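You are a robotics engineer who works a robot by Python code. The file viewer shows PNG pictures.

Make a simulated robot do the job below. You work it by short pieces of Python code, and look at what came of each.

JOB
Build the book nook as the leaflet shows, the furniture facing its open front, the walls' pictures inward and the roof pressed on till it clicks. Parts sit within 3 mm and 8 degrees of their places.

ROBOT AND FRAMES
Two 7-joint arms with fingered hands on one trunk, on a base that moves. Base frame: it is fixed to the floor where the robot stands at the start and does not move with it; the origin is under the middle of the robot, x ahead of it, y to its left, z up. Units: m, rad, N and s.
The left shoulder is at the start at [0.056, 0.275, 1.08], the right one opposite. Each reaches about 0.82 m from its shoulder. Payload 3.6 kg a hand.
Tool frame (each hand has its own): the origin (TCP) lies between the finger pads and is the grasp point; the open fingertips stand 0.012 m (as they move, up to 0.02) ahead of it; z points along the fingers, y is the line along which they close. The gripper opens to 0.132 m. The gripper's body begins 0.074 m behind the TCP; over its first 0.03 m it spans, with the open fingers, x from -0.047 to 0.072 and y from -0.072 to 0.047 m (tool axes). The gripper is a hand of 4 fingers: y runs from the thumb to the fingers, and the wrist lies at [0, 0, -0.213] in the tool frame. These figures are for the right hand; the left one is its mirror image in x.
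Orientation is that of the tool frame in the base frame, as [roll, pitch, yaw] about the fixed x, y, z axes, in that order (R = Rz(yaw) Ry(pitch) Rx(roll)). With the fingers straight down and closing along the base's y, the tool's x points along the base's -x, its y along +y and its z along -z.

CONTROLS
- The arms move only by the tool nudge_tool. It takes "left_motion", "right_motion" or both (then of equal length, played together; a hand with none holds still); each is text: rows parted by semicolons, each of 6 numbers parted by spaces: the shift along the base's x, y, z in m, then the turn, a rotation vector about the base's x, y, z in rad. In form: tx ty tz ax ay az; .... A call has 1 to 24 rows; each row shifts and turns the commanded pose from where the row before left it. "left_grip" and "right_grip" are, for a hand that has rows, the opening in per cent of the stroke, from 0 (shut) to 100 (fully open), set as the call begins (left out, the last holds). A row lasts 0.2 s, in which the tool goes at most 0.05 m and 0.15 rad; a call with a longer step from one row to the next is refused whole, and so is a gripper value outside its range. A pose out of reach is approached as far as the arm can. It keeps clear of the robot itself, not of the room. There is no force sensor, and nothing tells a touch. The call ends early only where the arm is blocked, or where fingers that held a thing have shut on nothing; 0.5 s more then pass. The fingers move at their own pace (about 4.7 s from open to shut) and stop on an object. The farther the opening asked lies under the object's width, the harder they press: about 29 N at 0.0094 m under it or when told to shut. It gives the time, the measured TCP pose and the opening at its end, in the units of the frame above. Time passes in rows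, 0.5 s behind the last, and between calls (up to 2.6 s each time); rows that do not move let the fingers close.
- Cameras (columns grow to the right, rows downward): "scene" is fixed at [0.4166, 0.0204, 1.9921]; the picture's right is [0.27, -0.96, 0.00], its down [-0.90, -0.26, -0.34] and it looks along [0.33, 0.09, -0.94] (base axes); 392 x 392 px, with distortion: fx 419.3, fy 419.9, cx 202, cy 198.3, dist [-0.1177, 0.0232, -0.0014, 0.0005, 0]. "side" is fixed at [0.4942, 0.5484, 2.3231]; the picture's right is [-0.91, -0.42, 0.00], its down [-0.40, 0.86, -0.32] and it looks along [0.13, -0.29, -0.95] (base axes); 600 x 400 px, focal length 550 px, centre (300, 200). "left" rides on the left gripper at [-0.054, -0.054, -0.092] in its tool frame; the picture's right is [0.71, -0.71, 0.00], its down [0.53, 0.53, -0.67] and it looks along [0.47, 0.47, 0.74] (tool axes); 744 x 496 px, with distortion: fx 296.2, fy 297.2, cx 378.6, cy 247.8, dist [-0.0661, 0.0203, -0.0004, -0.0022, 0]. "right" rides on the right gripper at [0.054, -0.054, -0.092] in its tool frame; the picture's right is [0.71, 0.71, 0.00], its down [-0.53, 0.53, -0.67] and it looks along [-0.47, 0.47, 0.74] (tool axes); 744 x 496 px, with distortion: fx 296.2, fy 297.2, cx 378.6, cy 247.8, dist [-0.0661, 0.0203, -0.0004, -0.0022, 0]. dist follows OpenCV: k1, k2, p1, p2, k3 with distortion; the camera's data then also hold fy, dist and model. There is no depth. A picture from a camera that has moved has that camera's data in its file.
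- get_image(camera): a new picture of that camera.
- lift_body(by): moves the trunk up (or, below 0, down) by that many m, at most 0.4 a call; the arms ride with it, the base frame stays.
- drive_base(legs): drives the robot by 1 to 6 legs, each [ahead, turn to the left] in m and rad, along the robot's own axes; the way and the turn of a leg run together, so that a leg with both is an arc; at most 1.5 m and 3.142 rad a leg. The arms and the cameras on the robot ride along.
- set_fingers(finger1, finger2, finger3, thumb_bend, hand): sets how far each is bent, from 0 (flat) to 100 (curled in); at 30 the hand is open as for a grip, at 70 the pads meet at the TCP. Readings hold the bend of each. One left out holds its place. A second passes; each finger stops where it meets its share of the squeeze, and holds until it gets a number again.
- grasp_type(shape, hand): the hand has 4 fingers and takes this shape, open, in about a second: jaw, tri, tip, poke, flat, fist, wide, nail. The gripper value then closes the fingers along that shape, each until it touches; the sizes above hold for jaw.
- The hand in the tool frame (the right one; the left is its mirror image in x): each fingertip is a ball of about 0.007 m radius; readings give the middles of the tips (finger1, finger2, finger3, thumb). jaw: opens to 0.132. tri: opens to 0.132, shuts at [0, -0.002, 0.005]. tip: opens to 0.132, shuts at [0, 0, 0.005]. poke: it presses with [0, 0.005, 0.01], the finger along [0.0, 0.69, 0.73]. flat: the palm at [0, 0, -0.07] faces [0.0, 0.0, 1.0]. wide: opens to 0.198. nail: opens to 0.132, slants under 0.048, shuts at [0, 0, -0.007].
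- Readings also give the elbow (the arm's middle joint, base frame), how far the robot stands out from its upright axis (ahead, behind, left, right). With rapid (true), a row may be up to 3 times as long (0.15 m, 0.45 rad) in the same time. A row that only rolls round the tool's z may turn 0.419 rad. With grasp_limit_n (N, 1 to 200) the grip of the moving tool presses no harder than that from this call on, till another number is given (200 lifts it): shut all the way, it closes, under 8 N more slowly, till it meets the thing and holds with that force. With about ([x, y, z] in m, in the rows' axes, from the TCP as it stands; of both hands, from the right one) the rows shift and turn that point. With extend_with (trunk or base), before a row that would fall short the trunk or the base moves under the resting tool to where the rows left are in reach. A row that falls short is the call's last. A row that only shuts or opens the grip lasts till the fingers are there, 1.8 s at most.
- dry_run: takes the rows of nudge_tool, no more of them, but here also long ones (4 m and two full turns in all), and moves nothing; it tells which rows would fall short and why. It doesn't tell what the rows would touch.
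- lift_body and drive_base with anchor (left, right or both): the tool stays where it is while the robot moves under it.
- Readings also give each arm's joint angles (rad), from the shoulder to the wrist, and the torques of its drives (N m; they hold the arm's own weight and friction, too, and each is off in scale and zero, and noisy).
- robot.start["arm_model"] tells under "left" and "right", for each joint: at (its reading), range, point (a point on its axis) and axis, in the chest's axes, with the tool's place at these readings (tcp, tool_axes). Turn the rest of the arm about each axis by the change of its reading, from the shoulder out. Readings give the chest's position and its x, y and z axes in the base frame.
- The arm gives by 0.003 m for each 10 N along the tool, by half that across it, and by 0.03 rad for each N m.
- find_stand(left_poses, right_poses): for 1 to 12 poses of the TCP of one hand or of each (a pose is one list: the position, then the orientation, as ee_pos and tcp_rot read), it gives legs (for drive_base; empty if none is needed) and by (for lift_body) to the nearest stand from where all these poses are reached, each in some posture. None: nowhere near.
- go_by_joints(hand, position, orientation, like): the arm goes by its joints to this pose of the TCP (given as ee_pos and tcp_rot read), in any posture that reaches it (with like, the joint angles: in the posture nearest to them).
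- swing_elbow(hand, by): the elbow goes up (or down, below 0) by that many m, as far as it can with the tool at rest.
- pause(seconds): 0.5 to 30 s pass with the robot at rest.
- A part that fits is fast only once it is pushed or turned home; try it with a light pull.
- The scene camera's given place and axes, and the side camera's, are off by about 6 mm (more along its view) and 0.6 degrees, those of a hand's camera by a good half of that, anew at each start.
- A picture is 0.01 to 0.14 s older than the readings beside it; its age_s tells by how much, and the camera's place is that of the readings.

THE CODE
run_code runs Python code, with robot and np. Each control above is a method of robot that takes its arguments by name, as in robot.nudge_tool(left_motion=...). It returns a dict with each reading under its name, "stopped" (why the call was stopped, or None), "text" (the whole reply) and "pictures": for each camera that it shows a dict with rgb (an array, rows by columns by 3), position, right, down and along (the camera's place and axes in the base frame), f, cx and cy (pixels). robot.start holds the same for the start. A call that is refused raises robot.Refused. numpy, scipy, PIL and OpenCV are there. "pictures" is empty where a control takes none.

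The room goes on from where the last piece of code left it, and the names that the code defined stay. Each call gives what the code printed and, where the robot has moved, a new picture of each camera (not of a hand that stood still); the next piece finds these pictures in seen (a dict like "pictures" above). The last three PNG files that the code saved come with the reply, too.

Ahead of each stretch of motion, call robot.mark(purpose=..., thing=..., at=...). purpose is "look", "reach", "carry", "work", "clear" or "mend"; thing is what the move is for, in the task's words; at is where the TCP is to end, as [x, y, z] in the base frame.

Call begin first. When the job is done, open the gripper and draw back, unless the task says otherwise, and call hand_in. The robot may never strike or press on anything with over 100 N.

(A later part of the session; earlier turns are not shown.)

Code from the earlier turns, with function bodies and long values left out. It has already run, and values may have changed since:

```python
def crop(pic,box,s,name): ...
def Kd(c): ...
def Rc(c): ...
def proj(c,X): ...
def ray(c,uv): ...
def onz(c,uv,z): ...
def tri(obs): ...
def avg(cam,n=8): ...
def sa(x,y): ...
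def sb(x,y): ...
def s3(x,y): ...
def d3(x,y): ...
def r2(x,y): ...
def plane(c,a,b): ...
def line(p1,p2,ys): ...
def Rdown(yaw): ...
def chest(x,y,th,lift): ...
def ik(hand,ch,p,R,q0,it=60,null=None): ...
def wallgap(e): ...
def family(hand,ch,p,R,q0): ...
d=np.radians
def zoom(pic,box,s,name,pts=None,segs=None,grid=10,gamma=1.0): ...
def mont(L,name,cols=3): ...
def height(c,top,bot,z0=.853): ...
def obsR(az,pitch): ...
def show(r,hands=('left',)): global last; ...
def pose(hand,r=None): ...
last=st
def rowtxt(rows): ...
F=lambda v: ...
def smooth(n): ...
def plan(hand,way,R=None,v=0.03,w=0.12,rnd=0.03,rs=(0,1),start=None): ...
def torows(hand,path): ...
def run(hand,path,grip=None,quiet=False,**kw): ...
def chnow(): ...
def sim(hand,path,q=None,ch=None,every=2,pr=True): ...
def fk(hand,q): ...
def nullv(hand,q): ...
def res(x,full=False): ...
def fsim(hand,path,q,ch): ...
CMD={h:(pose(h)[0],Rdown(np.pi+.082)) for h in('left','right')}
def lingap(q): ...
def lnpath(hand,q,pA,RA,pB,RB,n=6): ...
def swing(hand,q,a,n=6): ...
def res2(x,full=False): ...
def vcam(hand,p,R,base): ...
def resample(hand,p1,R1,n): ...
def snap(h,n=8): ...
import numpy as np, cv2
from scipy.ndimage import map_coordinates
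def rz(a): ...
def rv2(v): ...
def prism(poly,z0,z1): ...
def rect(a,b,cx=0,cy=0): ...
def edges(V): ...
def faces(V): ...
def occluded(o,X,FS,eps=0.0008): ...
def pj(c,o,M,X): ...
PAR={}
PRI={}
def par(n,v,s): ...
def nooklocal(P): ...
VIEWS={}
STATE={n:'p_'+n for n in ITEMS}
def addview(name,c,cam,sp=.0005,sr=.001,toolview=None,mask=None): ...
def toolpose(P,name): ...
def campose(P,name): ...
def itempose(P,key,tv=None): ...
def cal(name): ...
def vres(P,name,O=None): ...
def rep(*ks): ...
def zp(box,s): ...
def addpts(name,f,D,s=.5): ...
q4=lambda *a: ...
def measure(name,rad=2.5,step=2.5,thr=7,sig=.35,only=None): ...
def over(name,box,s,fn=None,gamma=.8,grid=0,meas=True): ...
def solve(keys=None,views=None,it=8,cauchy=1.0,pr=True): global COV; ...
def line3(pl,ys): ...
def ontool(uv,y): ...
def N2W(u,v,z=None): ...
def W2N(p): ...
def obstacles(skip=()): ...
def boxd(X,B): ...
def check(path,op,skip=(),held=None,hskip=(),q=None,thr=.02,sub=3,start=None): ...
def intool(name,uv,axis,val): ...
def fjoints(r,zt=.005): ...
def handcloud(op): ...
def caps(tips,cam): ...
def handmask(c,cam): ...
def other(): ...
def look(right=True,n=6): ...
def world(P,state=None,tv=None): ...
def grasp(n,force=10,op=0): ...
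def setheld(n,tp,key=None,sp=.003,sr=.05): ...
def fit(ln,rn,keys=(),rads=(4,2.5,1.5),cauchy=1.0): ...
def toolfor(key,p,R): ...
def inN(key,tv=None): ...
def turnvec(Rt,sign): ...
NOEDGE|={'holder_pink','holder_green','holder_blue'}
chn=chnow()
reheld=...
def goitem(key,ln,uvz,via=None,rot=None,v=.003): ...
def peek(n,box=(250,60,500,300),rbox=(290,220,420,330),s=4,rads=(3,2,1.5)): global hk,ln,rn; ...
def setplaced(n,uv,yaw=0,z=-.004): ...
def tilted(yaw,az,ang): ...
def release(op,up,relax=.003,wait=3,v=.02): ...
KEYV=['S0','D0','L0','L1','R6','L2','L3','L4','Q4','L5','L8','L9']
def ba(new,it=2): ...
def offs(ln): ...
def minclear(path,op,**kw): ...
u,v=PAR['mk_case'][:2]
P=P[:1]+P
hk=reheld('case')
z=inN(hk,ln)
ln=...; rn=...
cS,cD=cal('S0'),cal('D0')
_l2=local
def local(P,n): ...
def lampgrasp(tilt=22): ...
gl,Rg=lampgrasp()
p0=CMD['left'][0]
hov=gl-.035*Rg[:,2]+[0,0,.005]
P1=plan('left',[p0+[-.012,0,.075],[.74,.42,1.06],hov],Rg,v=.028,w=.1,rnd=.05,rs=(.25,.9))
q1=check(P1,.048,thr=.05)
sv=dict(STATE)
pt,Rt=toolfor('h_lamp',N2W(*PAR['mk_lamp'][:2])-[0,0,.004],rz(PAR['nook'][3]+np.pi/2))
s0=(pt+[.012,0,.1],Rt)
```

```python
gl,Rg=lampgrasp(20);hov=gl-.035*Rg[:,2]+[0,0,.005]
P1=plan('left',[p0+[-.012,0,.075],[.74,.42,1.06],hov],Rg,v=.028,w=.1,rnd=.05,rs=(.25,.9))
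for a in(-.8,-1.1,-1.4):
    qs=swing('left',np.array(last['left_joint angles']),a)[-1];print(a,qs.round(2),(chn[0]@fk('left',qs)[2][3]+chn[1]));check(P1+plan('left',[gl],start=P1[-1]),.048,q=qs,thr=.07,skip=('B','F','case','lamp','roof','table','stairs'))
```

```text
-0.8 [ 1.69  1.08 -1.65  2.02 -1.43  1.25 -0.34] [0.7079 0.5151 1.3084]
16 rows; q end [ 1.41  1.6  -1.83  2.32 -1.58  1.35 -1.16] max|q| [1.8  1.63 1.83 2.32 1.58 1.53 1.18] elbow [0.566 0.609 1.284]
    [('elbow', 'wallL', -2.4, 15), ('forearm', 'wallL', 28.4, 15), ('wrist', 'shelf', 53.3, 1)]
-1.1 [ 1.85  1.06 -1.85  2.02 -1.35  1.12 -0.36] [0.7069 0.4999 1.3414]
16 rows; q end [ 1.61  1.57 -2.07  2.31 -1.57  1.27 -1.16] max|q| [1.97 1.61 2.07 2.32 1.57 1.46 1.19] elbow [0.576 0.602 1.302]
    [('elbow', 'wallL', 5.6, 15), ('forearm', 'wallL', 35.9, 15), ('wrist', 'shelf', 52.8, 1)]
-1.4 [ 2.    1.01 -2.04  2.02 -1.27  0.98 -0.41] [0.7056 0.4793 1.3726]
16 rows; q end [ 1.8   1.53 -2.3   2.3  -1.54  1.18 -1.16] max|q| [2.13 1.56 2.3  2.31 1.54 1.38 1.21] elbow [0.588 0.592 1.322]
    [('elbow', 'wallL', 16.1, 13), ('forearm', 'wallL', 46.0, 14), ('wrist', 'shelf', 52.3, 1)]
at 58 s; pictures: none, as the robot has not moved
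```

```python
def gapv(e): return 0.4375-W2N(e)[1]-.066
Cc,c0=chnow()
for lift,back in((0,0),(.1,0),(.18,0),(0,.1)):
  for tl in(20,30):
    g_,R_=lampgrasp(tl);h_=g_-.035*R_[:,2]+[0,0,.005]
    Px=plan('left',[p0+[-.012,0,.075],[.74,.42,1.06],h_,g_],R_,v=.028,w=.1,rnd=.05,rs=(.2,.8))
    chx=(Cc,c0+[-back,-back*.08,lift]);q=np.array(last['left_joint angles'])
    for s in np.linspace(0,1,6): q,_=ik('left',(Cc,c0+(chx[1]-c0)*s),*CMD['left'],q)
    for a in(.8,0,-1.,-1.4,-1.8):
        qs=swing('left',q,a)[-1];o=sim('left',Px,q=qs,ch=chx,pr=False)
        if o: print(lift,back,tl,a,'gap %.3f'%min(gapv(x[1][3]) for x in o),np.abs([x[0] for x in o]).max(0).round(2),o[-1][1][3].round(2))
```

```text
0 0 20 0.8 gap -0.014 [1.09 1.45 0.66 2.3  1.81 2.01 1.18] [0.52 0.62 1.17]
0 0 20 0 gap -0.010 [1.35 1.6  1.15 2.32 1.61 1.76 1.16] [0.54 0.62 1.23]
0 0 20 -1.0 gap 0.009 [1.91 1.61 1.99 2.32 1.57 1.48 1.18] [0.57 0.6  1.3 ]
0 0 20 -1.4 gap 0.023 [2.13 1.55 2.3  2.31 1.54 1.38 1.2 ] [0.59 0.59 1.32]
0 0 20 -1.8 gap 0.045 [2.32 1.45 2.57 2.3  1.5  1.25 1.24] [0.61 0.57 1.35]
0 0 30 0.8 gap -0.001 [1.1  1.4  0.94 2.2  1.81 2.01 1.13] [0.57 0.61 1.18]
0 0 30 0 gap 0.001 [1.35 1.45 1.2  2.21 1.58 1.88 1.13] [0.58 0.61 1.21]
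0 0 30 -1.0 gap 0.026 [1.91 1.46 2.   2.21 1.46 1.57 1.17] [0.61 0.59 1.29]
0 0 30 -1.4 gap 0.045 [2.13 1.41 2.28 2.2  1.41 1.45 1.21] [0.63 0.57 1.32]
0 0 30 -1.8 gap 0.073 [2.31 1.32 2.53 2.19 1.34 1.32 1.26] [0.65 0.55 1.35]
0.1 0 20 0.8 gap 0.004 [0.83 1.23 0.73 2.19 2.05 2.   1.27] [0.51 0.6  1.19]
0.1 0 20 0 gap -0.001 [1.19 1.44 1.35 2.21 1.84 1.56 1.14] [0.57 0.61 1.28]
0.1 0 20 -1.0 gap 0.028 [1.75 1.43 2.14 2.21 1.74 1.22 1.1 ] [0.63 0.59 1.35]
0.1 0 20 -1.4 gap 0.053 [1.97 1.35 2.41 2.2  1.69 1.07 1.11] [0.66 0.57 1.38]
0.1 0 20 -1.8 gap 0.075 [2.13 1.23 2.57 2.19 1.65 0.9  1.13] [0.68 0.54 1.39]
0.1 0 30 0.8 gap 0.017 [0.83 1.17 0.86 2.1  2.05 2.01 1.23] [0.55 0.6  1.19]
0.1 0 30 0 gap 0.015 [1.19 1.34 1.38 2.12 1.8  1.7  1.15] [0.6  0.6  1.26]
0.1 0 30 -1.0 gap 0.051 [1.75 1.33 2.13 2.12 1.58 1.32 1.14] [0.66 0.57 1.34]
0.1 0 30 -1.4 gap 0.075 [1.96 1.25 2.37 2.11 1.5  1.17 1.16] [0.69 0.54 1.36]
0.1 0 30 -1.8 gap 0.104 [2.13 1.15 2.56 2.11 1.4  1.02 1.21] [0.71 0.51 1.38]
0.18 0 20 0.8 gap 0.017 [0.69 1.14 0.84 2.1  2.21 1.85 1.32] [0.52 0.59 1.24]
0.18 0 20 0 gap 0.013 [1.06 1.33 1.48 2.11 1.96 1.43 1.15] [0.59 0.6  1.31]
0.18 0 20 -1.0 gap 0.054 [1.63 1.26 2.23 2.11 1.8  1.01 1.04] [0.67 0.56 1.38]
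0.18 0 20 -1.4 gap 0.086 [1.83 1.15 2.48 2.1  1.73 0.83 1.03] [0.71 0.53 1.4 ]
0.18 0 20 -1.8 gap 0.103 [1.99 1.05 2.57 2.09 1.7  0.7  1.04] [0.72 0.52 1.41]
0.18 0 30 0.8 gap 0.037 [0.69 1.06 0.93 2.03 2.21 1.92 1.32] [0.55 0.57 1.23]
0.18 0 30 0 gap 0.031 [1.06 1.24 1.5  2.04 1.95 1.55 1.18] [0.61 0.58 1.3 ]
0.18 0 30 -1.0 gap 0.071 [1.63 1.18 2.21 2.04 1.7  1.13 1.13] [0.69 0.54 1.37]
0.18 0 30 -1.4 gap 0.101 [1.83 1.08 2.42 2.03 1.58 0.97 1.15] [0.72 0.51 1.39]
0.18 0 30 -1.8 gap 0.130 [1.98 0.98 2.57 2.03 1.42 0.84 1.19] [0.74 0.49 1.4 ]
0 0.1 20 0.8 gap 0.015 [1.19 1.28 0.87 1.93 1.98 2.01 1.32] [0.5  0.59 1.16]
0 0.1 20 0 gap 0.016 [1.42 1.36 1.18 1.94 1.62 1.84 1.31] [0.51 0.59 1.21]
0 0.1 20 -1.0 gap 0.043 [1.89 1.37 1.98 1.94 1.4  1.49 1.36] [0.54 0.57 1.29]
0 0.1 20 -1.4 gap 0.065 [2.07 1.3  2.27 1.93 1.3  1.35 1.41] [0.55 0.55 1.33]
0 0.1 20 -1.8 gap 0.096 [2.22 1.18 2.52 1.92 1.17 1.21 1.48] [0.57 0.52 1.36]
0 0.1 30 0.8 gap 0.034 [1.22 1.23 1.16 1.82 1.98 2.01 1.31] [0.54 0.58 1.18]
0 0.1 30 0 gap 0.035 [1.42 1.25 1.24 1.82 1.62 1.96 1.31] [0.54 0.58 1.19]
0 0.1 30 -1.0 gap 0.066 [1.89 1.23 1.99 1.82 1.32 1.6  1.38] [0.57 0.55 1.28]
0 0.1 30 -1.4 gap 0.090 [2.06 1.16 2.25 1.81 1.21 1.47 1.44] [0.59 0.52 1.31]
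0 0.1 30 -1.8 gap 0.121 [2.21 1.07 2.49 1.8  1.07 1.34 1.52] [0.6  0.49 1.34]
at 58 s; pictures: none, as the robot has not moved
```

```python
for tl in(24,27,30):
    g_,R_=lampgrasp(tl);sv=dict(STATE);setheld('lamp',(g_,R_))
    pt,Rt=toolfor('h_lamp',N2W(*PAR['mk_lamp'][:2])-[0,0,.004],rz(PAR['nook'][3]+np.pi/2));print(tl)
    s0=(pt+[.004,0,.1],Rt);check(plan('left',[pt+[0,0,.015],pt],start=s0),(.046,.04),held=('lamp','h_lamp'),hskip=('floor','table'),q=q1,start=s0)
    STATE.update(sv);s0=(g_-.035*R_[:,2]+[0,0,.01],R_);check(plan('left',[g_],start=s0),.046,q=q1,start=s0,skip=('wall',))
```

```text
24
5 rows; q end [ 1.12  0.85 -1.17  1.98 -1.4   1.66 -0.24] max|q| [1.26 0.9  1.17 2.01 1.4  1.76 0.24] elbow [0.721 0.503 1.15 ]
    [('finger', 'stairs3', 11.4, 4), ('camera', 'BR', 11.7, 3), ('finger', 'FR', 11.8, 2), ('body', 'FR', 13.6, 4), ('elbow', 'wallL', 13.9, 0), ('finger', 'stairs2', 14.1, 4), ('HELD', 'FR', 14.7, 4)]
2 rows; q end [ 0.85  1.53 -1.16  2.27 -1.59  1.63 -1.15] max|q| [0.9  1.54 1.16 2.28 1.59 1.67 1.15] elbow [0.558 0.619 1.224]
    [('finger', 'lampshade', 7.7, 1), ('finger', 'lampstem', 18.0, 1)]
27
5 rows; q end [ 1.12  0.84 -1.17  1.94 -1.36  1.68 -0.27] max|q| [1.26 0.89 1.17 1.97 1.36 1.78 0.27] elbow [0.723 0.5   1.147]
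    [('finger', 'stairs3', 8.9, 4), ('camera', 'BR', 9.4, 2), ('finger', 'FR', 11.8, 2), ('finger', 'stairs2', 12.6, 4), ('elbow', 'wallL', 14.4, 0), ('HELD', 'FR', 14.7, 4), ('body', 'FR', 18.2, 4), ('finger', 'stairs1', 18.4, 4)]
2 rows; q end [ 0.87  1.49 -1.17  2.24 -1.57  1.69 -1.14] max|q| [0.91 1.5  1.17 2.24 1.57 1.73 1.14] elbow [0.568 0.616 1.216]
    [('finger', 'lampshade', 7.5, 1), ('finger', 'lampstem', 17.3, 1), ('finger', 'roof', 19.9, 1)]
30
5 rows; q end [ 1.12  0.82 -1.17  1.89 -1.32  1.7  -0.29] max|q| [1.25 0.87 1.17 1.93 1.32 1.8  0.29] elbow [0.725 0.496 1.144]
    [('finger', 'stairs3', 6.5, 4), ('camera', 'BR', 7.7, 2), ('finger', 'stairs2', 11.0, 4), ('finger', 'FR', 11.8, 2), ('HELD', 'FR', 14.7, 4), ('elbow', 'wallL', 15.0, 0), ('finger', 'stairs1', 16.3, 4), ('body', 'BR', 18.0, 4)]
2 rows; q end [ 0.88  1.45 -1.19  2.21 -1.56  1.74 -1.13] max|q| [0.93 1.45 1.19 2.21 1.56 1.78 1.13] elbow [0.577 0.613 1.209]
    [('finger', 'lampshade', 7.3, 1), ('finger', 'lampstem', 16.6, 1), ('finger', 'roof', 18.0, 1)]
at 58 s; pictures: none, as the robot has not moved
```

```python
gl,Rg=lampgrasp(27);hov=gl-.03*Rg[:,2]+[0,0,.012]
robot.mark(purpose='reach',thing='lamp',at=F(gl))
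r=robot.swing_elbow(hand='left',by=0.16);show(r)
P1=plan('left',[p0+[-.012,0,.075],[.745,.41,1.06],hov],Rg,v=.028,w=.1,rnd=.05,rs=(.22,.75))
o=sim('left',P1,every=2);m=minclear(P1,.06,thr=.04);print([round(gapv(x[1][3]),3) for x in o])
if m>5 and min(gapv(x[1][3]) for x in o)>.028:
    k=int(len(P1)*.7);run('left',P1[:k],grip=35);print('gap',gapv(last['left_elbow']))
    o=sim('left',P1[k:],pr=False)
    if min(gapv(x[1][3]) for x in o)>.025:
        run('left',P1[k:]);print('gap',gapv(last['left_elbow']))
        ln,rn=look();fit(ln,rn,[],(4,2.5,1.5));over(ln,(0,0,744,440),2,'b.png');
```

```text
stopped: None t 59.9
  left ee_pos [0.8555, 0.2772, 1.008]
  left tcp_rot [3.139, 0.023, -3.058]
  left width 0.0588
  left bend [52.0, 52.0, 52.0, 52.0]
  left fingertips [[-0.0364, -0.0001, 0.006], [-0.0001, 0.0353, 0.0046], [0.0361, 0.0004, 0.0047], [0.0007, -0.037, 0.0043]]
  left joint angles [1.976, 1.019, -2.021, 2.018, -1.281, 1.0, -0.398]
  left elbow [0.7067, 0.4833, 1.3691]
  base [0.4591, 0.034, 0.081] out [0.487, 0.26, 0.501, 0.429] chest [0.4671, 0.0354, 1.2066] [0.9966, 0.0816, -0.0139]
0 [0.854 0.277 1.018] [ 1.99  1.03 -2.01  2.02 -1.26  1.01 -0.41] el [0.705 0.483 1.373] gap 0.139 wr [0.85  0.276 1.231]
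2 [0.846 0.278 1.06 ] [ 2.07  1.08 -1.98  2.04 -1.18  1.1  -0.44] el [0.686 0.491 1.391] gap 0.130 wr [0.842 0.278 1.272]
4 [0.821 0.307 1.078] [ 2.1   1.19 -1.98  2.08 -1.12  1.2  -0.59] el [0.66  0.514 1.395] gap 0.105 wr [0.831 0.304 1.291]
6 [0.793 0.345 1.071] [ 2.07  1.27 -2.    2.09 -1.08  1.31 -0.8 ] el [0.646 0.533 1.385] gap 0.085 wr [0.829 0.334 1.281]
8 [0.765 0.382 1.064] [ 2.04  1.33 -2.03  2.11 -1.08  1.42 -1.  ] el [0.633 0.547 1.376] gap 0.070 wr [0.825 0.36  1.267]
10 [0.737 0.414 1.044] [ 1.99  1.36 -2.08  2.13 -1.13  1.49 -1.16] el [0.63  0.556 1.364] gap 0.060 wr [0.818 0.377 1.237]
12 [0.711 0.436 1.011] [ 1.92  1.4  -2.14  2.19 -1.23  1.45 -1.19] el [0.621 0.568 1.349] gap 0.048 wr [0.798 0.394 1.2  ]
14 [0.689 0.453 0.978] [ 1.85  1.45 -2.2   2.24 -1.34  1.38 -1.19] el [0.611 0.579 1.336] gap 0.036 wr [0.776 0.41  1.168]
15 [0.684 0.456 0.971] [ 1.84  1.46 -2.21  2.25 -1.36  1.36 -1.19] el [0.609 0.582 1.333] gap 0.034 wr [0.771 0.414 1.161]
16 rows; q end [ 1.84  1.46 -2.21  2.25 -1.36  1.36 -1.19] max|q| [2.1  1.46 2.21 2.25 1.36 1.49 1.2 ] elbow [0.609 0.582 1.333]
    [('finger', 'BR', 6.8, 0), ('finger', 'BL', 7.4, 0), ('finger', 'case', 23.0, 0), ('elbow', 'wallL', 28.2, 15), ('finger', 'lampshade', 29.1, 15), ('camera', 'FL', 30.0, 14), ('finger', 'FL', 37.0, 9)]
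[np.float64(0.14), np.float64(0.137), np.float64(0.131), np.float64(0.118), np.float64(0.106), np.float64(0.096), np.float64(0.086), np.float64(0.078), np.float64(0.071), np.float64(0.065), np.float64(0.062), np.float64(0.057), np.float64(0.049), np.float64(0.042), np.float64(0.037), np.float64(0.035)]
stopped: None t 62.7
  left ee_pos [0.7352, 0.4143, 1.0441]
  left tcp_rot [3.131, -0.438, 2.737]
  left width 0.0449
  left bend [56.0, 56.0, 56.0, 56.0]
  left fingertips [[-0.0289, -0.0006, 0.0056], [0.0003, 0.0287, 0.0054], [0.0287, -0.0003, 0.0048], [0.0004, -0.0296, 0.0049]]
  left joint angles [1.981, 1.374, -2.072, 2.135, -1.133, 1.497, -1.161]
  left elbow [0.6263, 0.5576, 1.3615]
  base [0.4591, 0.034, 0.081] out [0.441, 0.26, 0.586, 0.429] chest [0.467, 0.0349, 1.2069] [0.9966, 0.0816, -0.0137]
  err mm [-1.6  0.1  0.2] deg [0.11 0.24 0.04]
gap 0.05999450458461181
stopped: None t 64.1
  left ee_pos [0.6838, 0.4567, 0.9731]
  left tcp_rot [-3.141, -0.469, 2.687]
  left width 0.0449
  left bend [56.0, 56.0, 56.0, 56.0]
  left fingertips [[-0.0289, -0.0006, 0.0056], [0.0003, 0.0287, 0.0054], [0.0287, -0.0003, 0.0048], [0.0004, -0.0296, 0.0049]]
  left joint angles [1.805, 1.489, -2.152, 2.25, -1.372, 1.401, -1.192]
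  left elbow [0.6001, 0.5826, 1.3265]
  base [0.4591, 0.034, 0.081] out [0.398, 0.259, 0.617, 0.429] chest [0.467, 0.0349, 1.2061] [0.9966, 0.0816, -0.0138]
  err mm [-0.2  0.4  1.8] deg [-0.08 -0.1  -0.19]
gap 0.03303892930049618
L16 tool-cmd mm [-0.6  0.8  1. ]
{'L16': (220, 0.47), 'Q16': (346, 0.28)}
v_L16 [ 0.6  0.9 -0.2 -1.6 -0.5  2. ] +- [0.1 0.1 0.1 0.8 0.7 0.6]
at 64 s; pictures: scene, left, side, b.png
```

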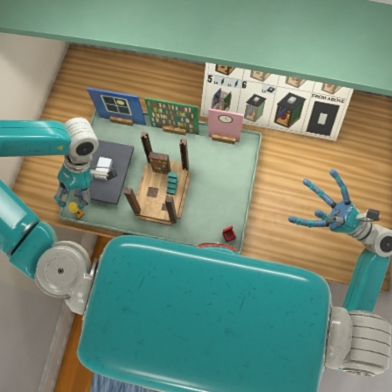

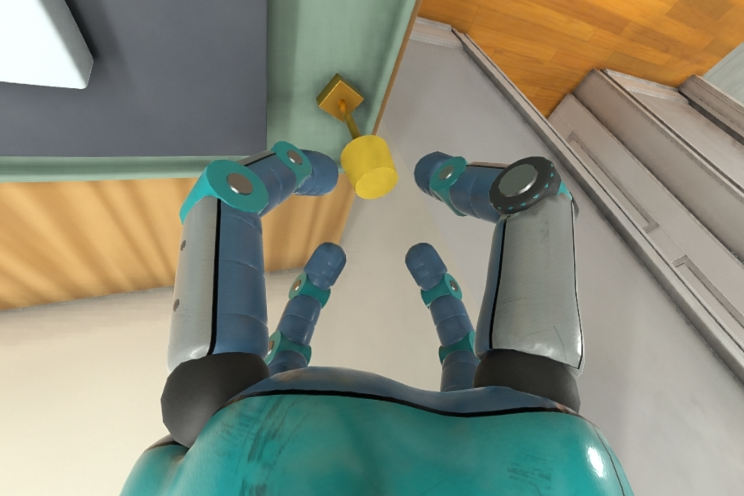

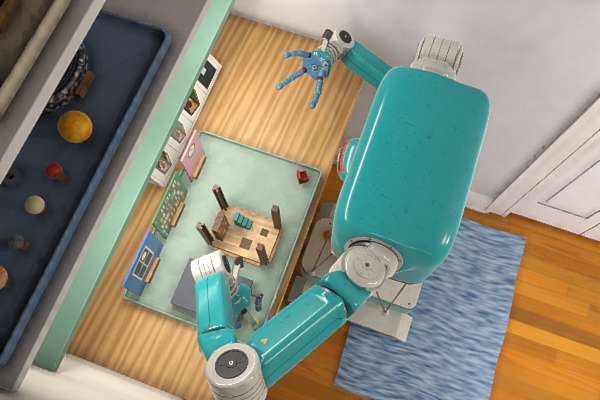

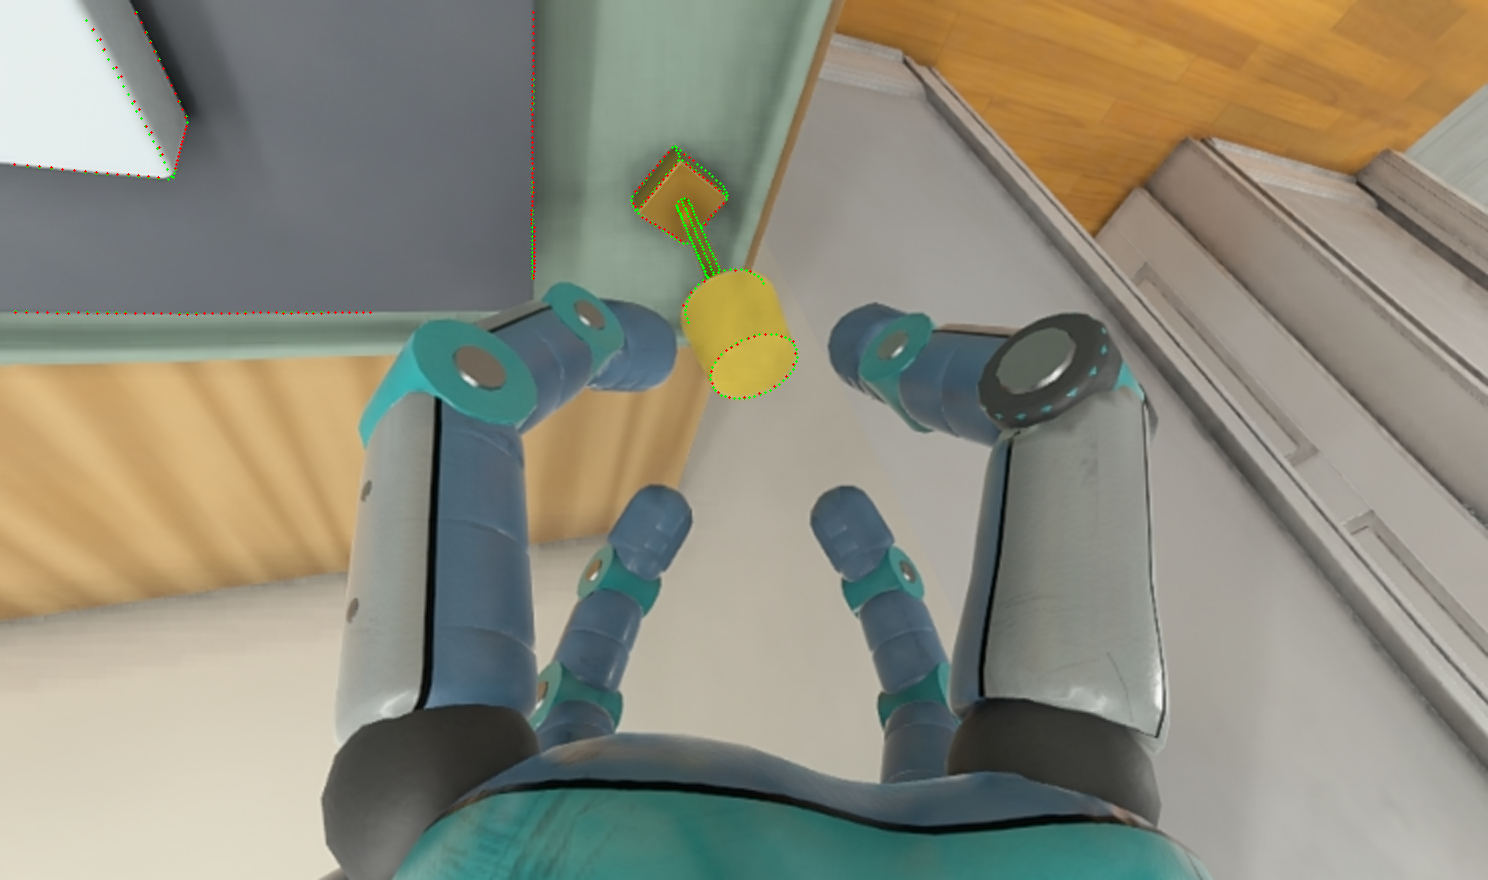

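```python
ba(['L16']);rep('d_lamp','p_lamp','p_roof','d_roof','v_L16','cam_left')
cl=cal('L16');print('table edge',W2N(onz(cl,[r2(0,620),r2(330,576),r2(530,547)],.8635)).round(4),'floor line',W2N(onz(cl,[r2(840,35),r2(900,53)],0)).round(3))
gl,Rg=lampgrasp(28);of=offs('L16');print(of)
P=plan('left',[gl-of],Rg,v=.016);o=sim('left',P,every=1);print([round(gapv(x[1][3]),4) for x in o],gapv(chnow()[0]@fk('left',last['left_joint angles'])[2][3]+chnow()[1]));check(P,.045);
```

```text
{'S0': (374, 0.26), 'D0': (415, 0.28), 'L0': (78, 0.25), 'L1': (898, 0.16), 'R6': (600, 0.28), 'L2': (1039, 0.19), 'L3': (721, 0.19), 'L4': (1643, 0.1), 'Q4': (441, 0.27), 'L5': (1639, 0.08), 'L8': (2171, 0.06), 'L9': (1459, 0.13), 'L11': (1794, 0.1), 'L15': (1938, 0.08), 'L16': (218, 0.26)}
d_lamp [19.9  7.1 11.1 50.8 73.4] +- [0.1 0.1 0.1 0.2 0.2]
p_lamp [ 669.5  462.9 1125.     0.     0.     0. ] +- [0.4 0.4 7.  0.  0.  0. ]
p_roof [807.4 434.5  78.9  14.5   0.    0. ] +- [0.3 0.3 1.1 0.1 0.  0. ]
d_roof [180.7 126.4  11.7  59.6  35.9  18.3] +- [0.2 0.2 0.1 0.3 0.3 0.1]
v_L16 [0.3 0.3 0.1 0.1 0.1 0.2] +- [0.4 0.4 0.3 0.9 0.8 0.8]
cam_left [ 2.1  1.  -1.3  2.2  1.3 -4.8] +- [0.2 0.2 0.4 0.4 0.4 1. ]
table edge [[ 0.145   0.4323 -0.0197]
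 [ 0.0263  0.436  -0.0197]
 [-0.072   0.4362 -0.0197]] floor line [[-0.674  0.42  -0.883]
 [-0.803  0.423 -0.883]]
[-0.0003  0.0011  0.0011]
0 [0.682 0.457 0.965] [ 1.78  1.47 -2.16  2.25 -1.39  1.37 -1.18] el [0.608 0.585 1.324] gap 0.031 wr [0.769 0.415 1.154]
1 [0.678 0.458 0.951] [ 1.75  1.45 -2.17  2.24 -1.41  1.34 -1.16] el [0.612 0.584 1.318] gap 0.031 wr [0.767 0.416 1.14 ]
2 [0.674 0.46  0.938] [ 1.71  1.43 -2.19  2.23 -1.44  1.31 -1.15] el [0.617 0.584 1.312] gap 0.032 wr [0.764 0.417 1.126]
3 [0.672 0.461 0.932] [ 1.7   1.42 -2.19  2.23 -1.46  1.3  -1.15] el [0.62  0.583 1.309] gap 0.032 wr [0.762 0.418 1.119]
[np.float64(0.0314), np.float64(0.0321), np.float64(0.033), np.float64(0.0334)] 0.02945403271122421
4 rows; q end [ 1.7   1.42 -2.19  2.23 -1.46  1.3  -1.15] max|q| [1.78 1.47 2.19 2.25 1.46 1.37 1.18] elbow [0.62  0.583 1.309]
    [('finger', 'lampshade', 6.0, 3), ('finger', 'lampstem', 17.4, 3), ('finger', 'roof', 18.3, 3)]
at 64 s; pictures: none, as the robot has not moved
```

```python
robot.mark(purpose='reach',thing='lamp',at=F(gl))
run('left',P)
r=robot.set_fingers(finger2=70,thumb_bend=70,hand='left');show(r);print(r['text'][:200])
setheld('lamp',(gl,Rg),sr=.1);ln,rn=look();fit(ln,rn,['h_lamp'],(6,3,1.5));print(PRI['h_lamp'][0]*1e3)
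over(ln,(220,60,540,340),4,'a.png');
```

```text
stopped: None t 65.3
  left ee_pos [0.6709, 0.4612, 0.9326]
  left tcp_rot [3.138, -0.487, 2.695]
  left width 0.0449
  left bend [56.0, 56.0, 56.0, 56.0]
  left fingertips [[-0.0289, -0.0006, 0.0056], [0.0003, 0.0287, 0.0054], [0.0287, -0.0003, 0.0048], [0.0004, -0.0296, 0.0049]]
  left joint angles [1.695, 1.44, -2.18, 2.239, -1.461, 1.314, -1.147]
  left elbow [0.6138, 0.5841, 1.3114]
  base [0.4591, 0.034, 0.081] out [0.397, 0.259, 0.615, 0.429] chest [0.4669, 0.0351, 1.2061] [0.9966, 0.0816, -0.0137]
  err mm [-1.   0.5  1.1] deg [ 0.12 -0.17 -0.14]
stopped: None t 66.6
  left ee_pos [0.6714, 0.4611, 0.9324]
  left tcp_rot [3.138, -0.487, 2.695]
  left width 0.017
  left bend [56.0, 59.0, 56.0, 68.0]
  left fingertips [[-0.0289, -0.0006, 0.0056], [-0.0005, 0.0216, 0.0099], [0.0287, -0.0003, 0.0048], [-0.0001, -0.0142, 0.0081]]
  left joint angles [1.695, 1.44, -2.178, 2.238, -1.461, 1.314, -1.147]
  left elbow [0.6144, 0.5826, 1.3069]
  base [0.4591, 0.034, 0.081] out [0.397, 0.259, 0.615, 0.429] chest [0.4669, 0.0351, 1.2061] [0.9966, 0.0816, -0.0137]
time: 66.6
left_ee_pos: [0.6714, 0.4611, 0.9324]
left_tcp_rot: [3.138, -0.487, 2.695]
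left_width: 0.017
left_shape: fingers
left_bend: [56.0, 59.0, 56.0, 68.0]
left_fingertips: [[-0.0289, -0.0006, 0.0
L17 tool-cmd mm [0.1 0.9 0.6]
{'L17': (189, 0.28), 'Q17': (334, 0.27)}
v_L17 [ 0.1 -0.2 -0.2 -0.   0.2  0.2] +- [0.1 0.4 0.3 1.  1.  1. ]
h_lamp [  -27.2     0.1 -1575.6   -57.7  -485.6    66.4] +- [0.  0.1 7.2 0.1 2.1 4. ]
[  -28.403     -0.     -1570.7963   -58.4183  -488.6922     0.    ]
at 67 s; pictures: scene, left, side, a.png
```

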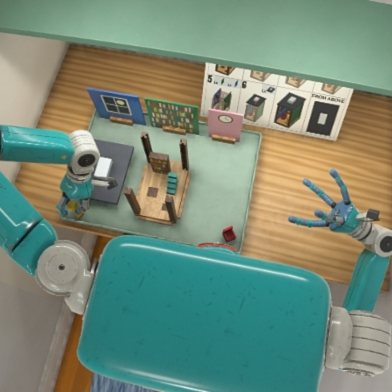

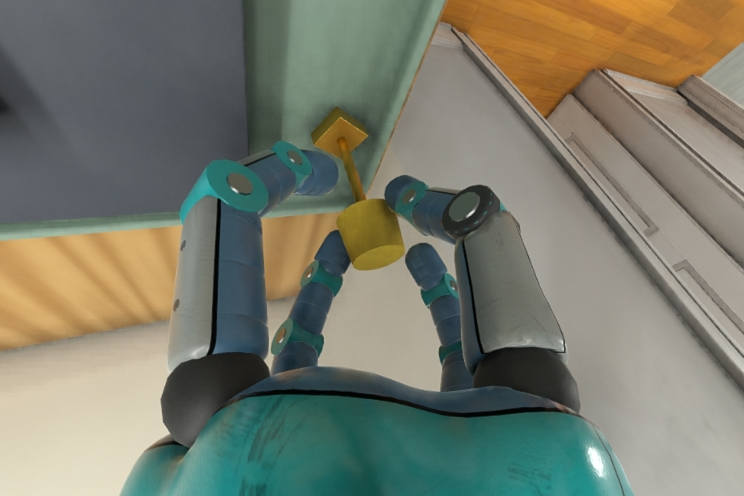

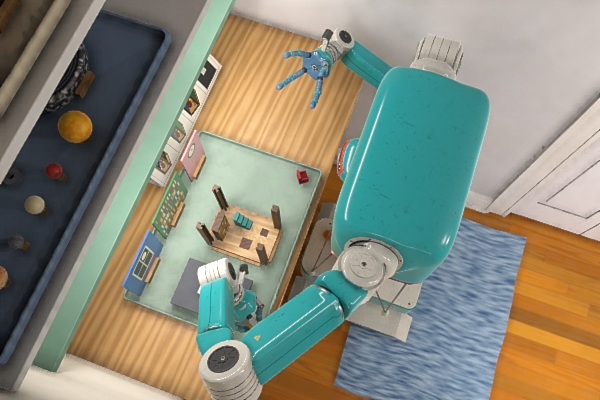

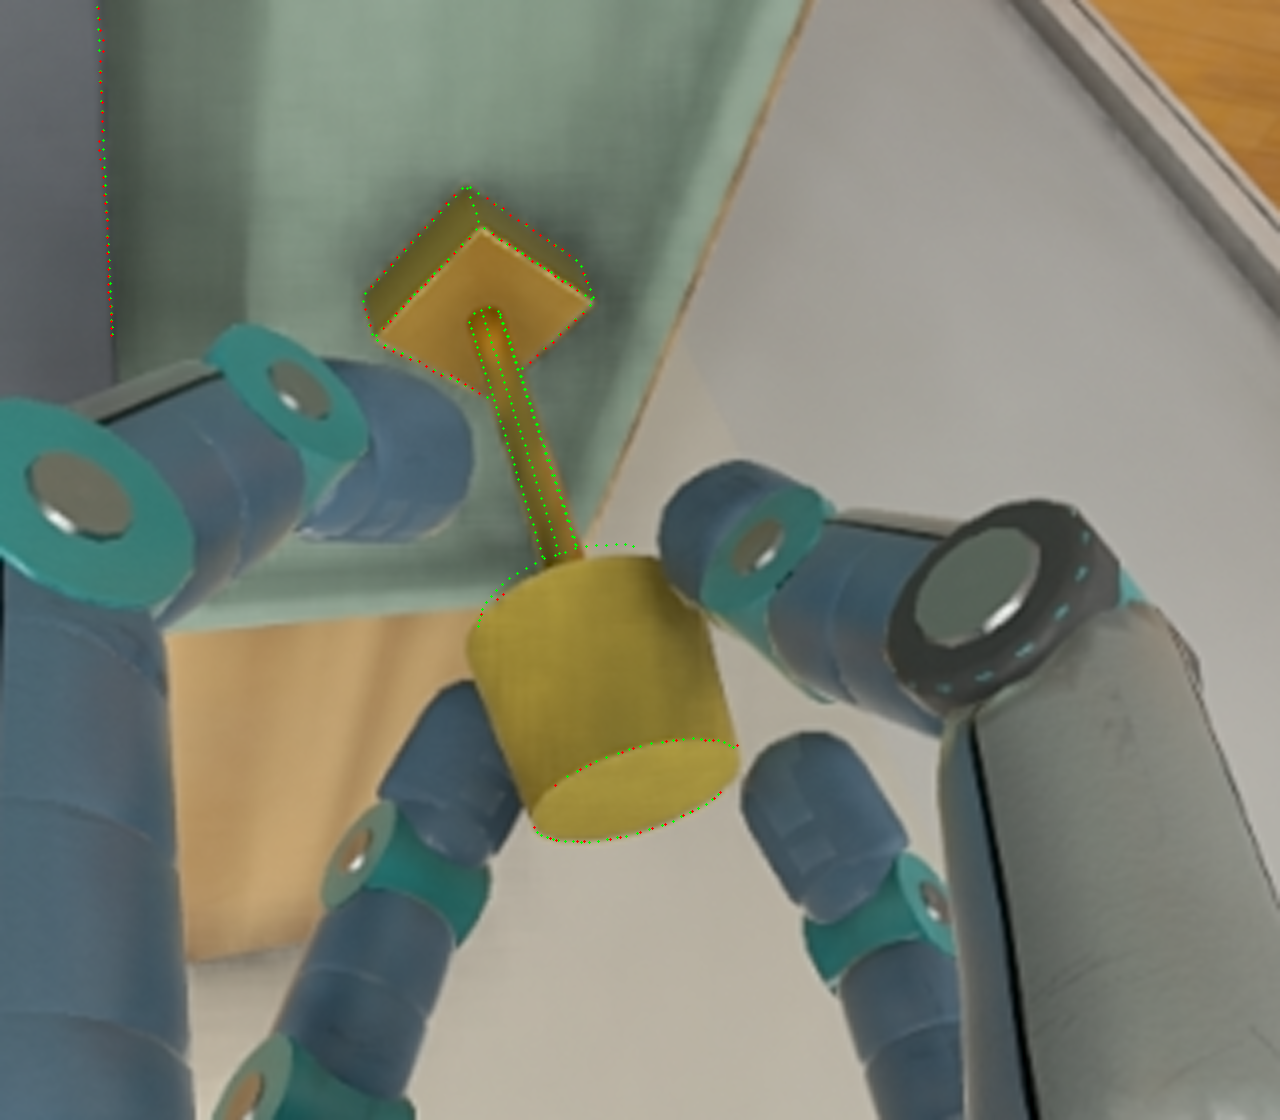

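```python
robot.mark(purpose='carry',thing='lamp',at=F(N2W(*PAR['mk_lamp'][:2],.944)))
run('left',plan('left',[CMD['left'][0]+[0,0,.006]],v=.003))
hk=reheld('lamp');ln,rn=look();fit(ln,rn,[hk],(8,5,3,1.5));print(inN(hk,ln),(PAR['tray'][0]-PAR['nook'][2])*1e3)
over(ln,(220,60,540,340),4,'a.png');
```

```text
stopped: None t 67.4
  left ee_pos [0.6715, 0.4606, 0.937]
  left tcp_rot [3.138, -0.487, 2.695]
  left width 0.0144
  left bend [56.0, 54.0, 56.0, 71.0]
  left fingertips [[-0.0289, -0.0006, 0.0056], [0.0007, 0.0302, 0.0123], [0.0287, -0.0003, 0.0048], [-0.0001, -0.0023, 0.0038]]
  left joint angles [1.656, 1.466, -2.11, 2.246, -1.461, 1.358, -1.148]
  left elbow [0.6102, 0.5896, 1.3037]
  base [0.4591, 0.034, 0.081] out [0.397, 0.259, 0.62, 0.429] chest [0.4669, 0.0351, 1.2062] [0.9966, 0.0816, -0.0137]
  err mm [-0.4 -0.1 -0.5] deg [ 0.12 -0.17 -0.14]
L18 tool-cmd mm [-0.3  0.  -0.5]
{'L18': (149, 0.28), 'Q18': (332, 0.26)}
v_L18 [ 0.4  0.7  0.3  0.2 -0.2  0.5] +- [0.1 0.2 0.2 1.  1.  0.9]
h_lamp_18 [  -29.5     1.1 -1544.    -53.9  -526.1   113.4] +- [ 0.1  0.1  9.6  0.3  4.5 10.8]
(array([-112.7,  211.1,   -7.4]), array([-4.93,  3.57, 62.67])) -15.53960954103717
at 67 s; pictures: scene, left, side, a.png
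```

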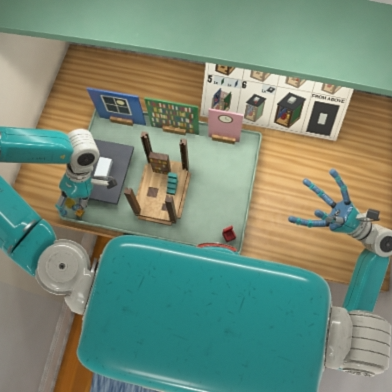

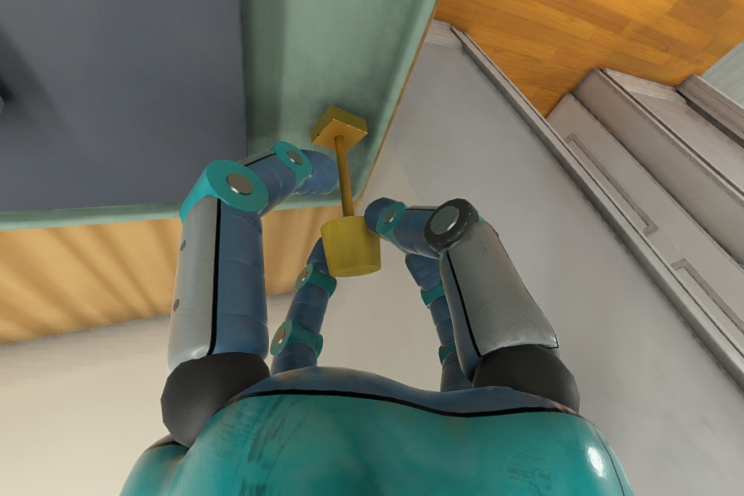

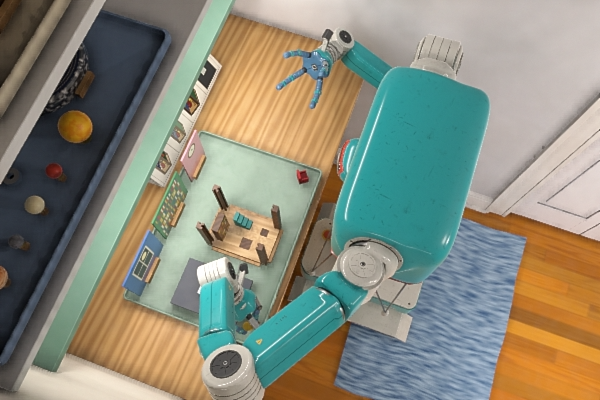

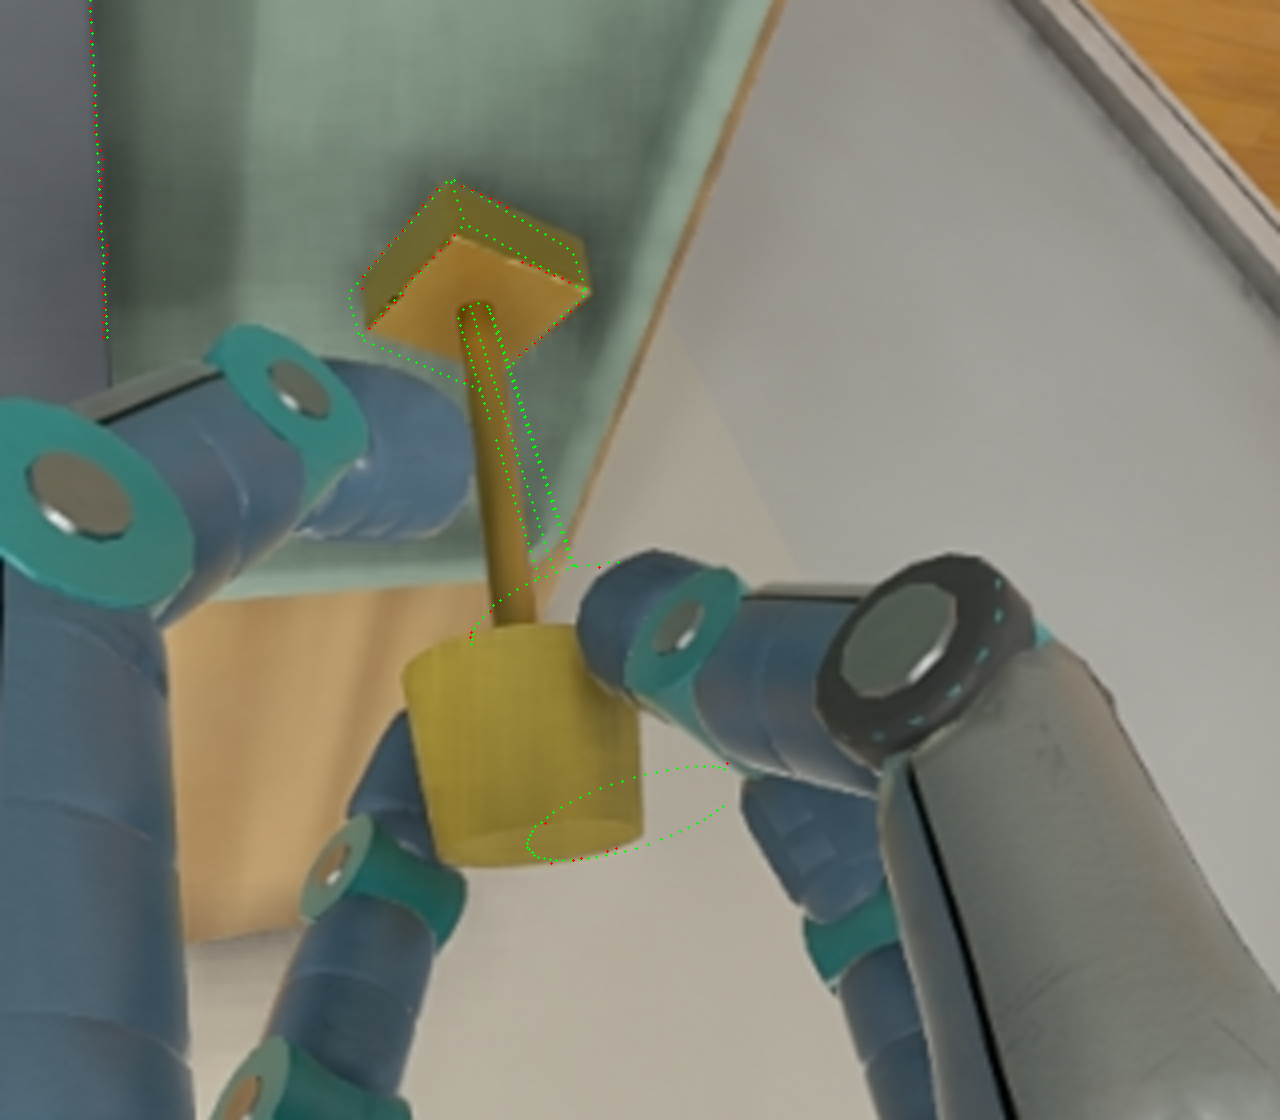

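```python
PAR[hk][:]=[-.028,0,-1.575,-.055,-.49,.25];PRI[hk]=(PAR[hk].copy(),np.array([.005,.005,.2,.005,.2,.2]))
addpts(ln,zp((220,60),4),{'lamp':{}},.5)
O=world(PAR,None,ln);print(proj(cal(ln),O['lamp']).round(1))
fit(ln,None,[hk],(7,5,3,2,1.5));print(inN(hk,ln))
pl,Rl=itempose(PAR,hk,(np.zeros(3),np.eye(3)));print('tips in lamp frame',((np.array(last['left_fingertips'])-pl)@Rl*1e3).round(1))
over(ln,(280,80,460,300),5,'a.png');
```

```text
[[307.5 133.2]
 [333.4 109.4]
 [363.8 127.6]
 [338.  147.9]
 [308.7 145.1]
 [335.1 121.9]
 [365.9 139.2]
 [339.5 159. ]]
{'L18': (185, 0.31)}
v_L18 [ 0.4  0.7  0.3  0.2 -0.2  0.5] +- [0.1 0.2 0.2 1.  1.  0.9]
h_lamp_18 [  -29.2     2.6 -1456.3   -55.   -487.5   347.3] +- [0.1 0.1 8.4 0.1 5.6 6.2]
(array([-114.1,  210.2,   -8.3]), array([-9.72, 13.83, 69.89]))
tips in lamp frame [[-14.2 -22.8  41.5]
 [ 17.8   0.4  59. ]
 [-12.7  26.9  70.7]
 [-15.7   1.7  56.7]]
at 67 s; pictures: a.png
```

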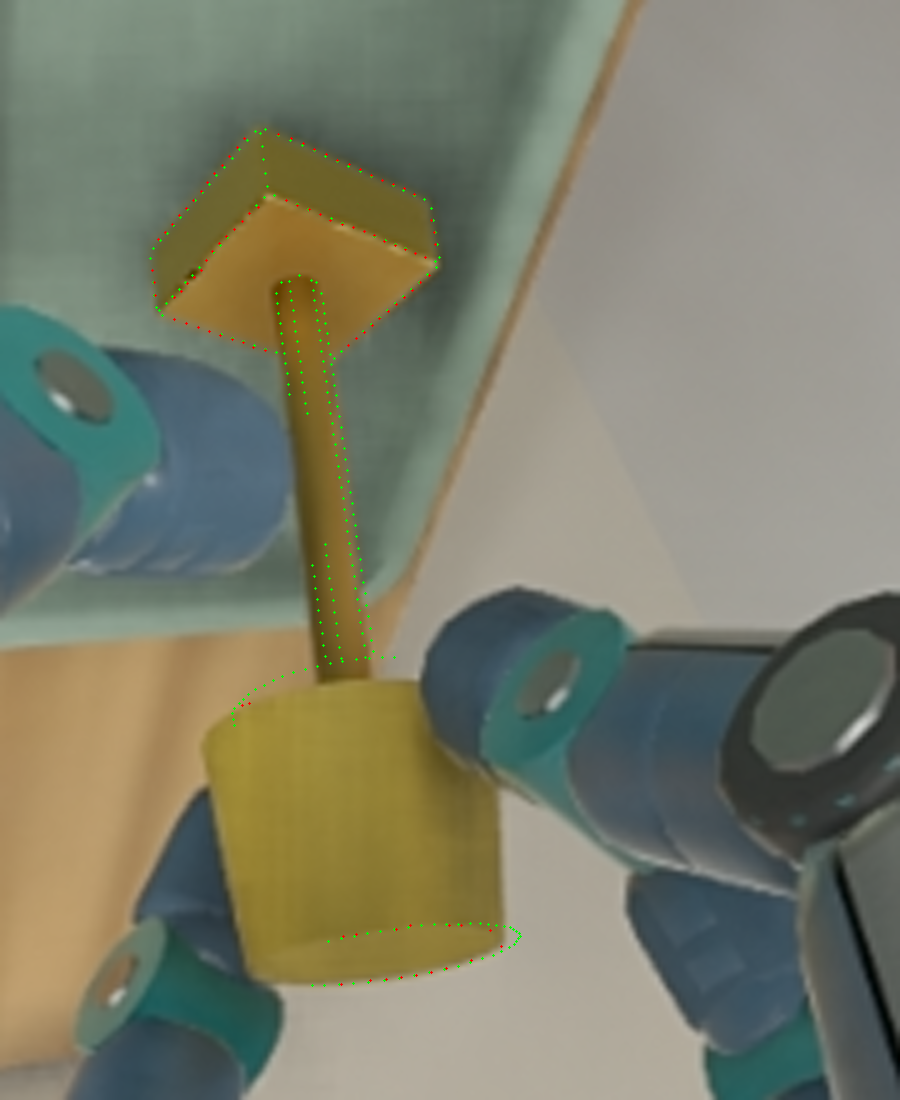

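```python
par('d_lamp2',[.012,.002],.001)
def local(P,n):
    O=_l2(P,n)
    if n=='lamp':
        a,t,r,z0,z1=P['d_lamp'];r0,rs=P['d_lamp2'];an=np.arange(16)*np.pi/8
        O['lampshade'][:16,:2]*=r0/r;O['lampstem']=prism(np.c_[rs*np.cos(an),rs*np.sin(an)],t,z0)
    return O
NOEDGE.discard('lampstem')
from scipy.spatial import cKDTree
def measure(name,rad=2.5,step=2.5,thr=7,sig=.35,only=None):
    v=VIEWS[name];c=v['c'];o,M=campose(PAR,name);O={k:V for k,V in world(PAR,v['state'],v['toolview']).items() if k[0]!='_'}
    keys=list(O);off=np.cumsum([0]+[len(O[k]) for k in keys]);A=np.vstack([O[k] for k in keys]);FS=[f for k in keys for f in faces(O[k])]
    I,J,T,K,EID=[],[],[],[],[];eid=0
    for k,of in zip(keys,off):
        V=O[k];rnd=k in('lampshade','lampstem')
        if rnd: sg=[np.sign(np.cross(V[(i+1)%16]-V[i],V[i+16]-V[i])@(V[i]-o)) for i in range(16)]
        for i,j in edges(V):
            if rnd and j==i+16 and sg[i]==sg[i-1]: continue
            if k=='lampstem' and j!=i+16: continue
            dist=max(.05,min(np.linalg.norm(V[[i,j]]-o,axis=1)));n=int(np.linalg.norm(V[i]-V[j])/dist*c['f']/step)
            if not(rnd and j!=i+16 and i%16): eid+=1
            for t in (np.arange(n)+.5)/max(n,1): I.append(i+of);J.append(j+of);T.append(t);K.append(k);EID.append(eid)
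    I,J,T,K,EID=map(np.array,(I,J,T,K,EID));X=A[I]*(1-T)[:,None]+A[J]*T[:,None]
    Y=(X-o)@M.T;uv=pj(c,o,M,X);h,w=c['rgb'].shape[:2]
    ok=(Y[:,2]>.02)&(np.hypot(Y[:,0],Y[:,1])<1.8*Y[:,2])&(uv[:,0]>5)&(uv[:,0]<w-6)&(uv[:,1]>5)&(uv[:,1]<h-6)
    Xn=W2N(X);ok&=~((np.abs(Xn[:,0])<.088)&(np.abs(Xn[:,1])<.06)&(Xn[:,2]<-.0007))
    hm=handmask(c,v['cam'])
    for poly in v['mask'] or []: cv2.fillPoly(hm,[np.array(poly,np.int32)],1)
    ok[ok]&=hm[uv[ok,1].round().astype(int),uv[ok,0].round().astype(int)]==0
    ok[ok]&=~occluded(o,X[ok],FS)
    I,J,T,K,EID,X,uv=[a[ok] for a in(I,J,T,K,EID,X,uv)];v['vis']=uv
    dv=pj(c,o,M,X+(A[J]-A[I])*1e-4)-uv;ln=np.linalg.norm(dv,axis=1);dv/=ln[:,None];nr=np.c_[-dv[:,1],dv[:,0]]
    good=np.array([k not in NOEDGE and k not in v['skip'] and (only is None or k in only) for k in K])&((np.minimum(T,1-T)*ln*1e4>1.5)|(K=='lampshade'))
    for a,b in cKDTree(uv).query_pairs(2.3):
        if EID[a]!=EID[b]: good[a]=good[b]=False
    s=np.arange(-rad-.5,rad+.51,.25);Pp=uv[:,None]+nr[:,None]*s[None,:,None];im=c['f32'] if 'f32' in c else c['rgb'].astype(np.float32)
    prof=sum(np.stack([map_coordinates(im[...,k],[Pp[...,1]+a*dv[:,1:2],Pp[...,0]+a*dv[:,:1]],order=3,mode='nearest') for k in range(3)],-1) for a in(-1,0,1))/3
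    g=np.linalg.norm(prof[:,2:]-prof[:,:-2],axis=2)*2;ss=s[1:-1];am=g.argmax(1);ar=np.arange(len(am));good&=(am>0)&(am<len(ss)-1)&(g[ar,am]>thr);am=np.clip(am,1,len(ss)-2)
    a,b,e=g[ar,am-1],g[ar,am],g[ar,am+1];sh=ss[am]+.25*.5*(a-e)/np.minimum(a-2*b+e,-1e-6)
    cnt=np.bincount(EID[good],minlength=eid+1)[EID];sg=sig*np.sqrt(1+(15/np.maximum(b,1))**2)*np.sqrt(np.maximum(1,cnt/8))
    v['E']=dict(keys=keys,i=I[good],j=J[good],t=T[good],uv=(uv+nr*sh[:,None])[good],n=nr[good],s=sg[good],k=K[good])
for n in KEYV: measure(n,1.5)
PRI['d_lamp']=(PAR['d_lamp'].copy(),np.array([.0002,.0005,.001,.003,.0003]))
for rad in(7,5,3,2,1.5):
    for n in('L16','L17','L18'): measure(n,rad if n!='L16' else 2)
    solve(keys=['d_lamp','d_lamp2','h_lamp',hk],views=['L16','L17','L18','L11','L0'],it=3,cauchy=3 if rad>3 else 1,pr=rad<2)
rep('d_lamp','d_lamp2','h_lamp',hk);print(inN(hk,ln))
pl,Rl=itempose(PAR,hk,(np.zeros(3),np.eye(3)));print('tips in lamp frame',((np.array(last['left_fingertips'])-pl)@Rl*1e3).round(1))
mont([over(n,(280,80,460,300),5) for n in('L17','L18')],'a.png',2)
```

```text
{'L16': (309, 0.23), 'L17': (292, 0.22), 'L18': (277, 0.23), 'L11': (1837, 0.11), 'L0': (97, 0.28)}
d_lamp [19.9  7.3 11.  53.3 73.4] +- [0.  0.1 0.1 0.1 0.1]
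d_lamp2 [13.   2.4] +- [0.1 0. ]
h_lamp [  -27.3     0.2 -1574.5   -57.5  -485.7    67.5] +- [0.1 0.1 6.9 0.2 2.5 3.6]
h_lamp_18 [  -29.3     2.8 -1447.1   -54.8  -466.8   362.5] +- [0.1 0.1 7.4 0.2 3.5 4.5]
(array([-114.1,  209.9,   -8.1]), array([-9.15, 15.  , 70.56]))
tips in lamp frame [[-14.7 -21.8  41.6]
 [ 17.5   1.2  59. ]
 [-12.7  28.4  70. ]
 [-15.9   3.   56.4]]
at 67 s; pictures: a.png
```

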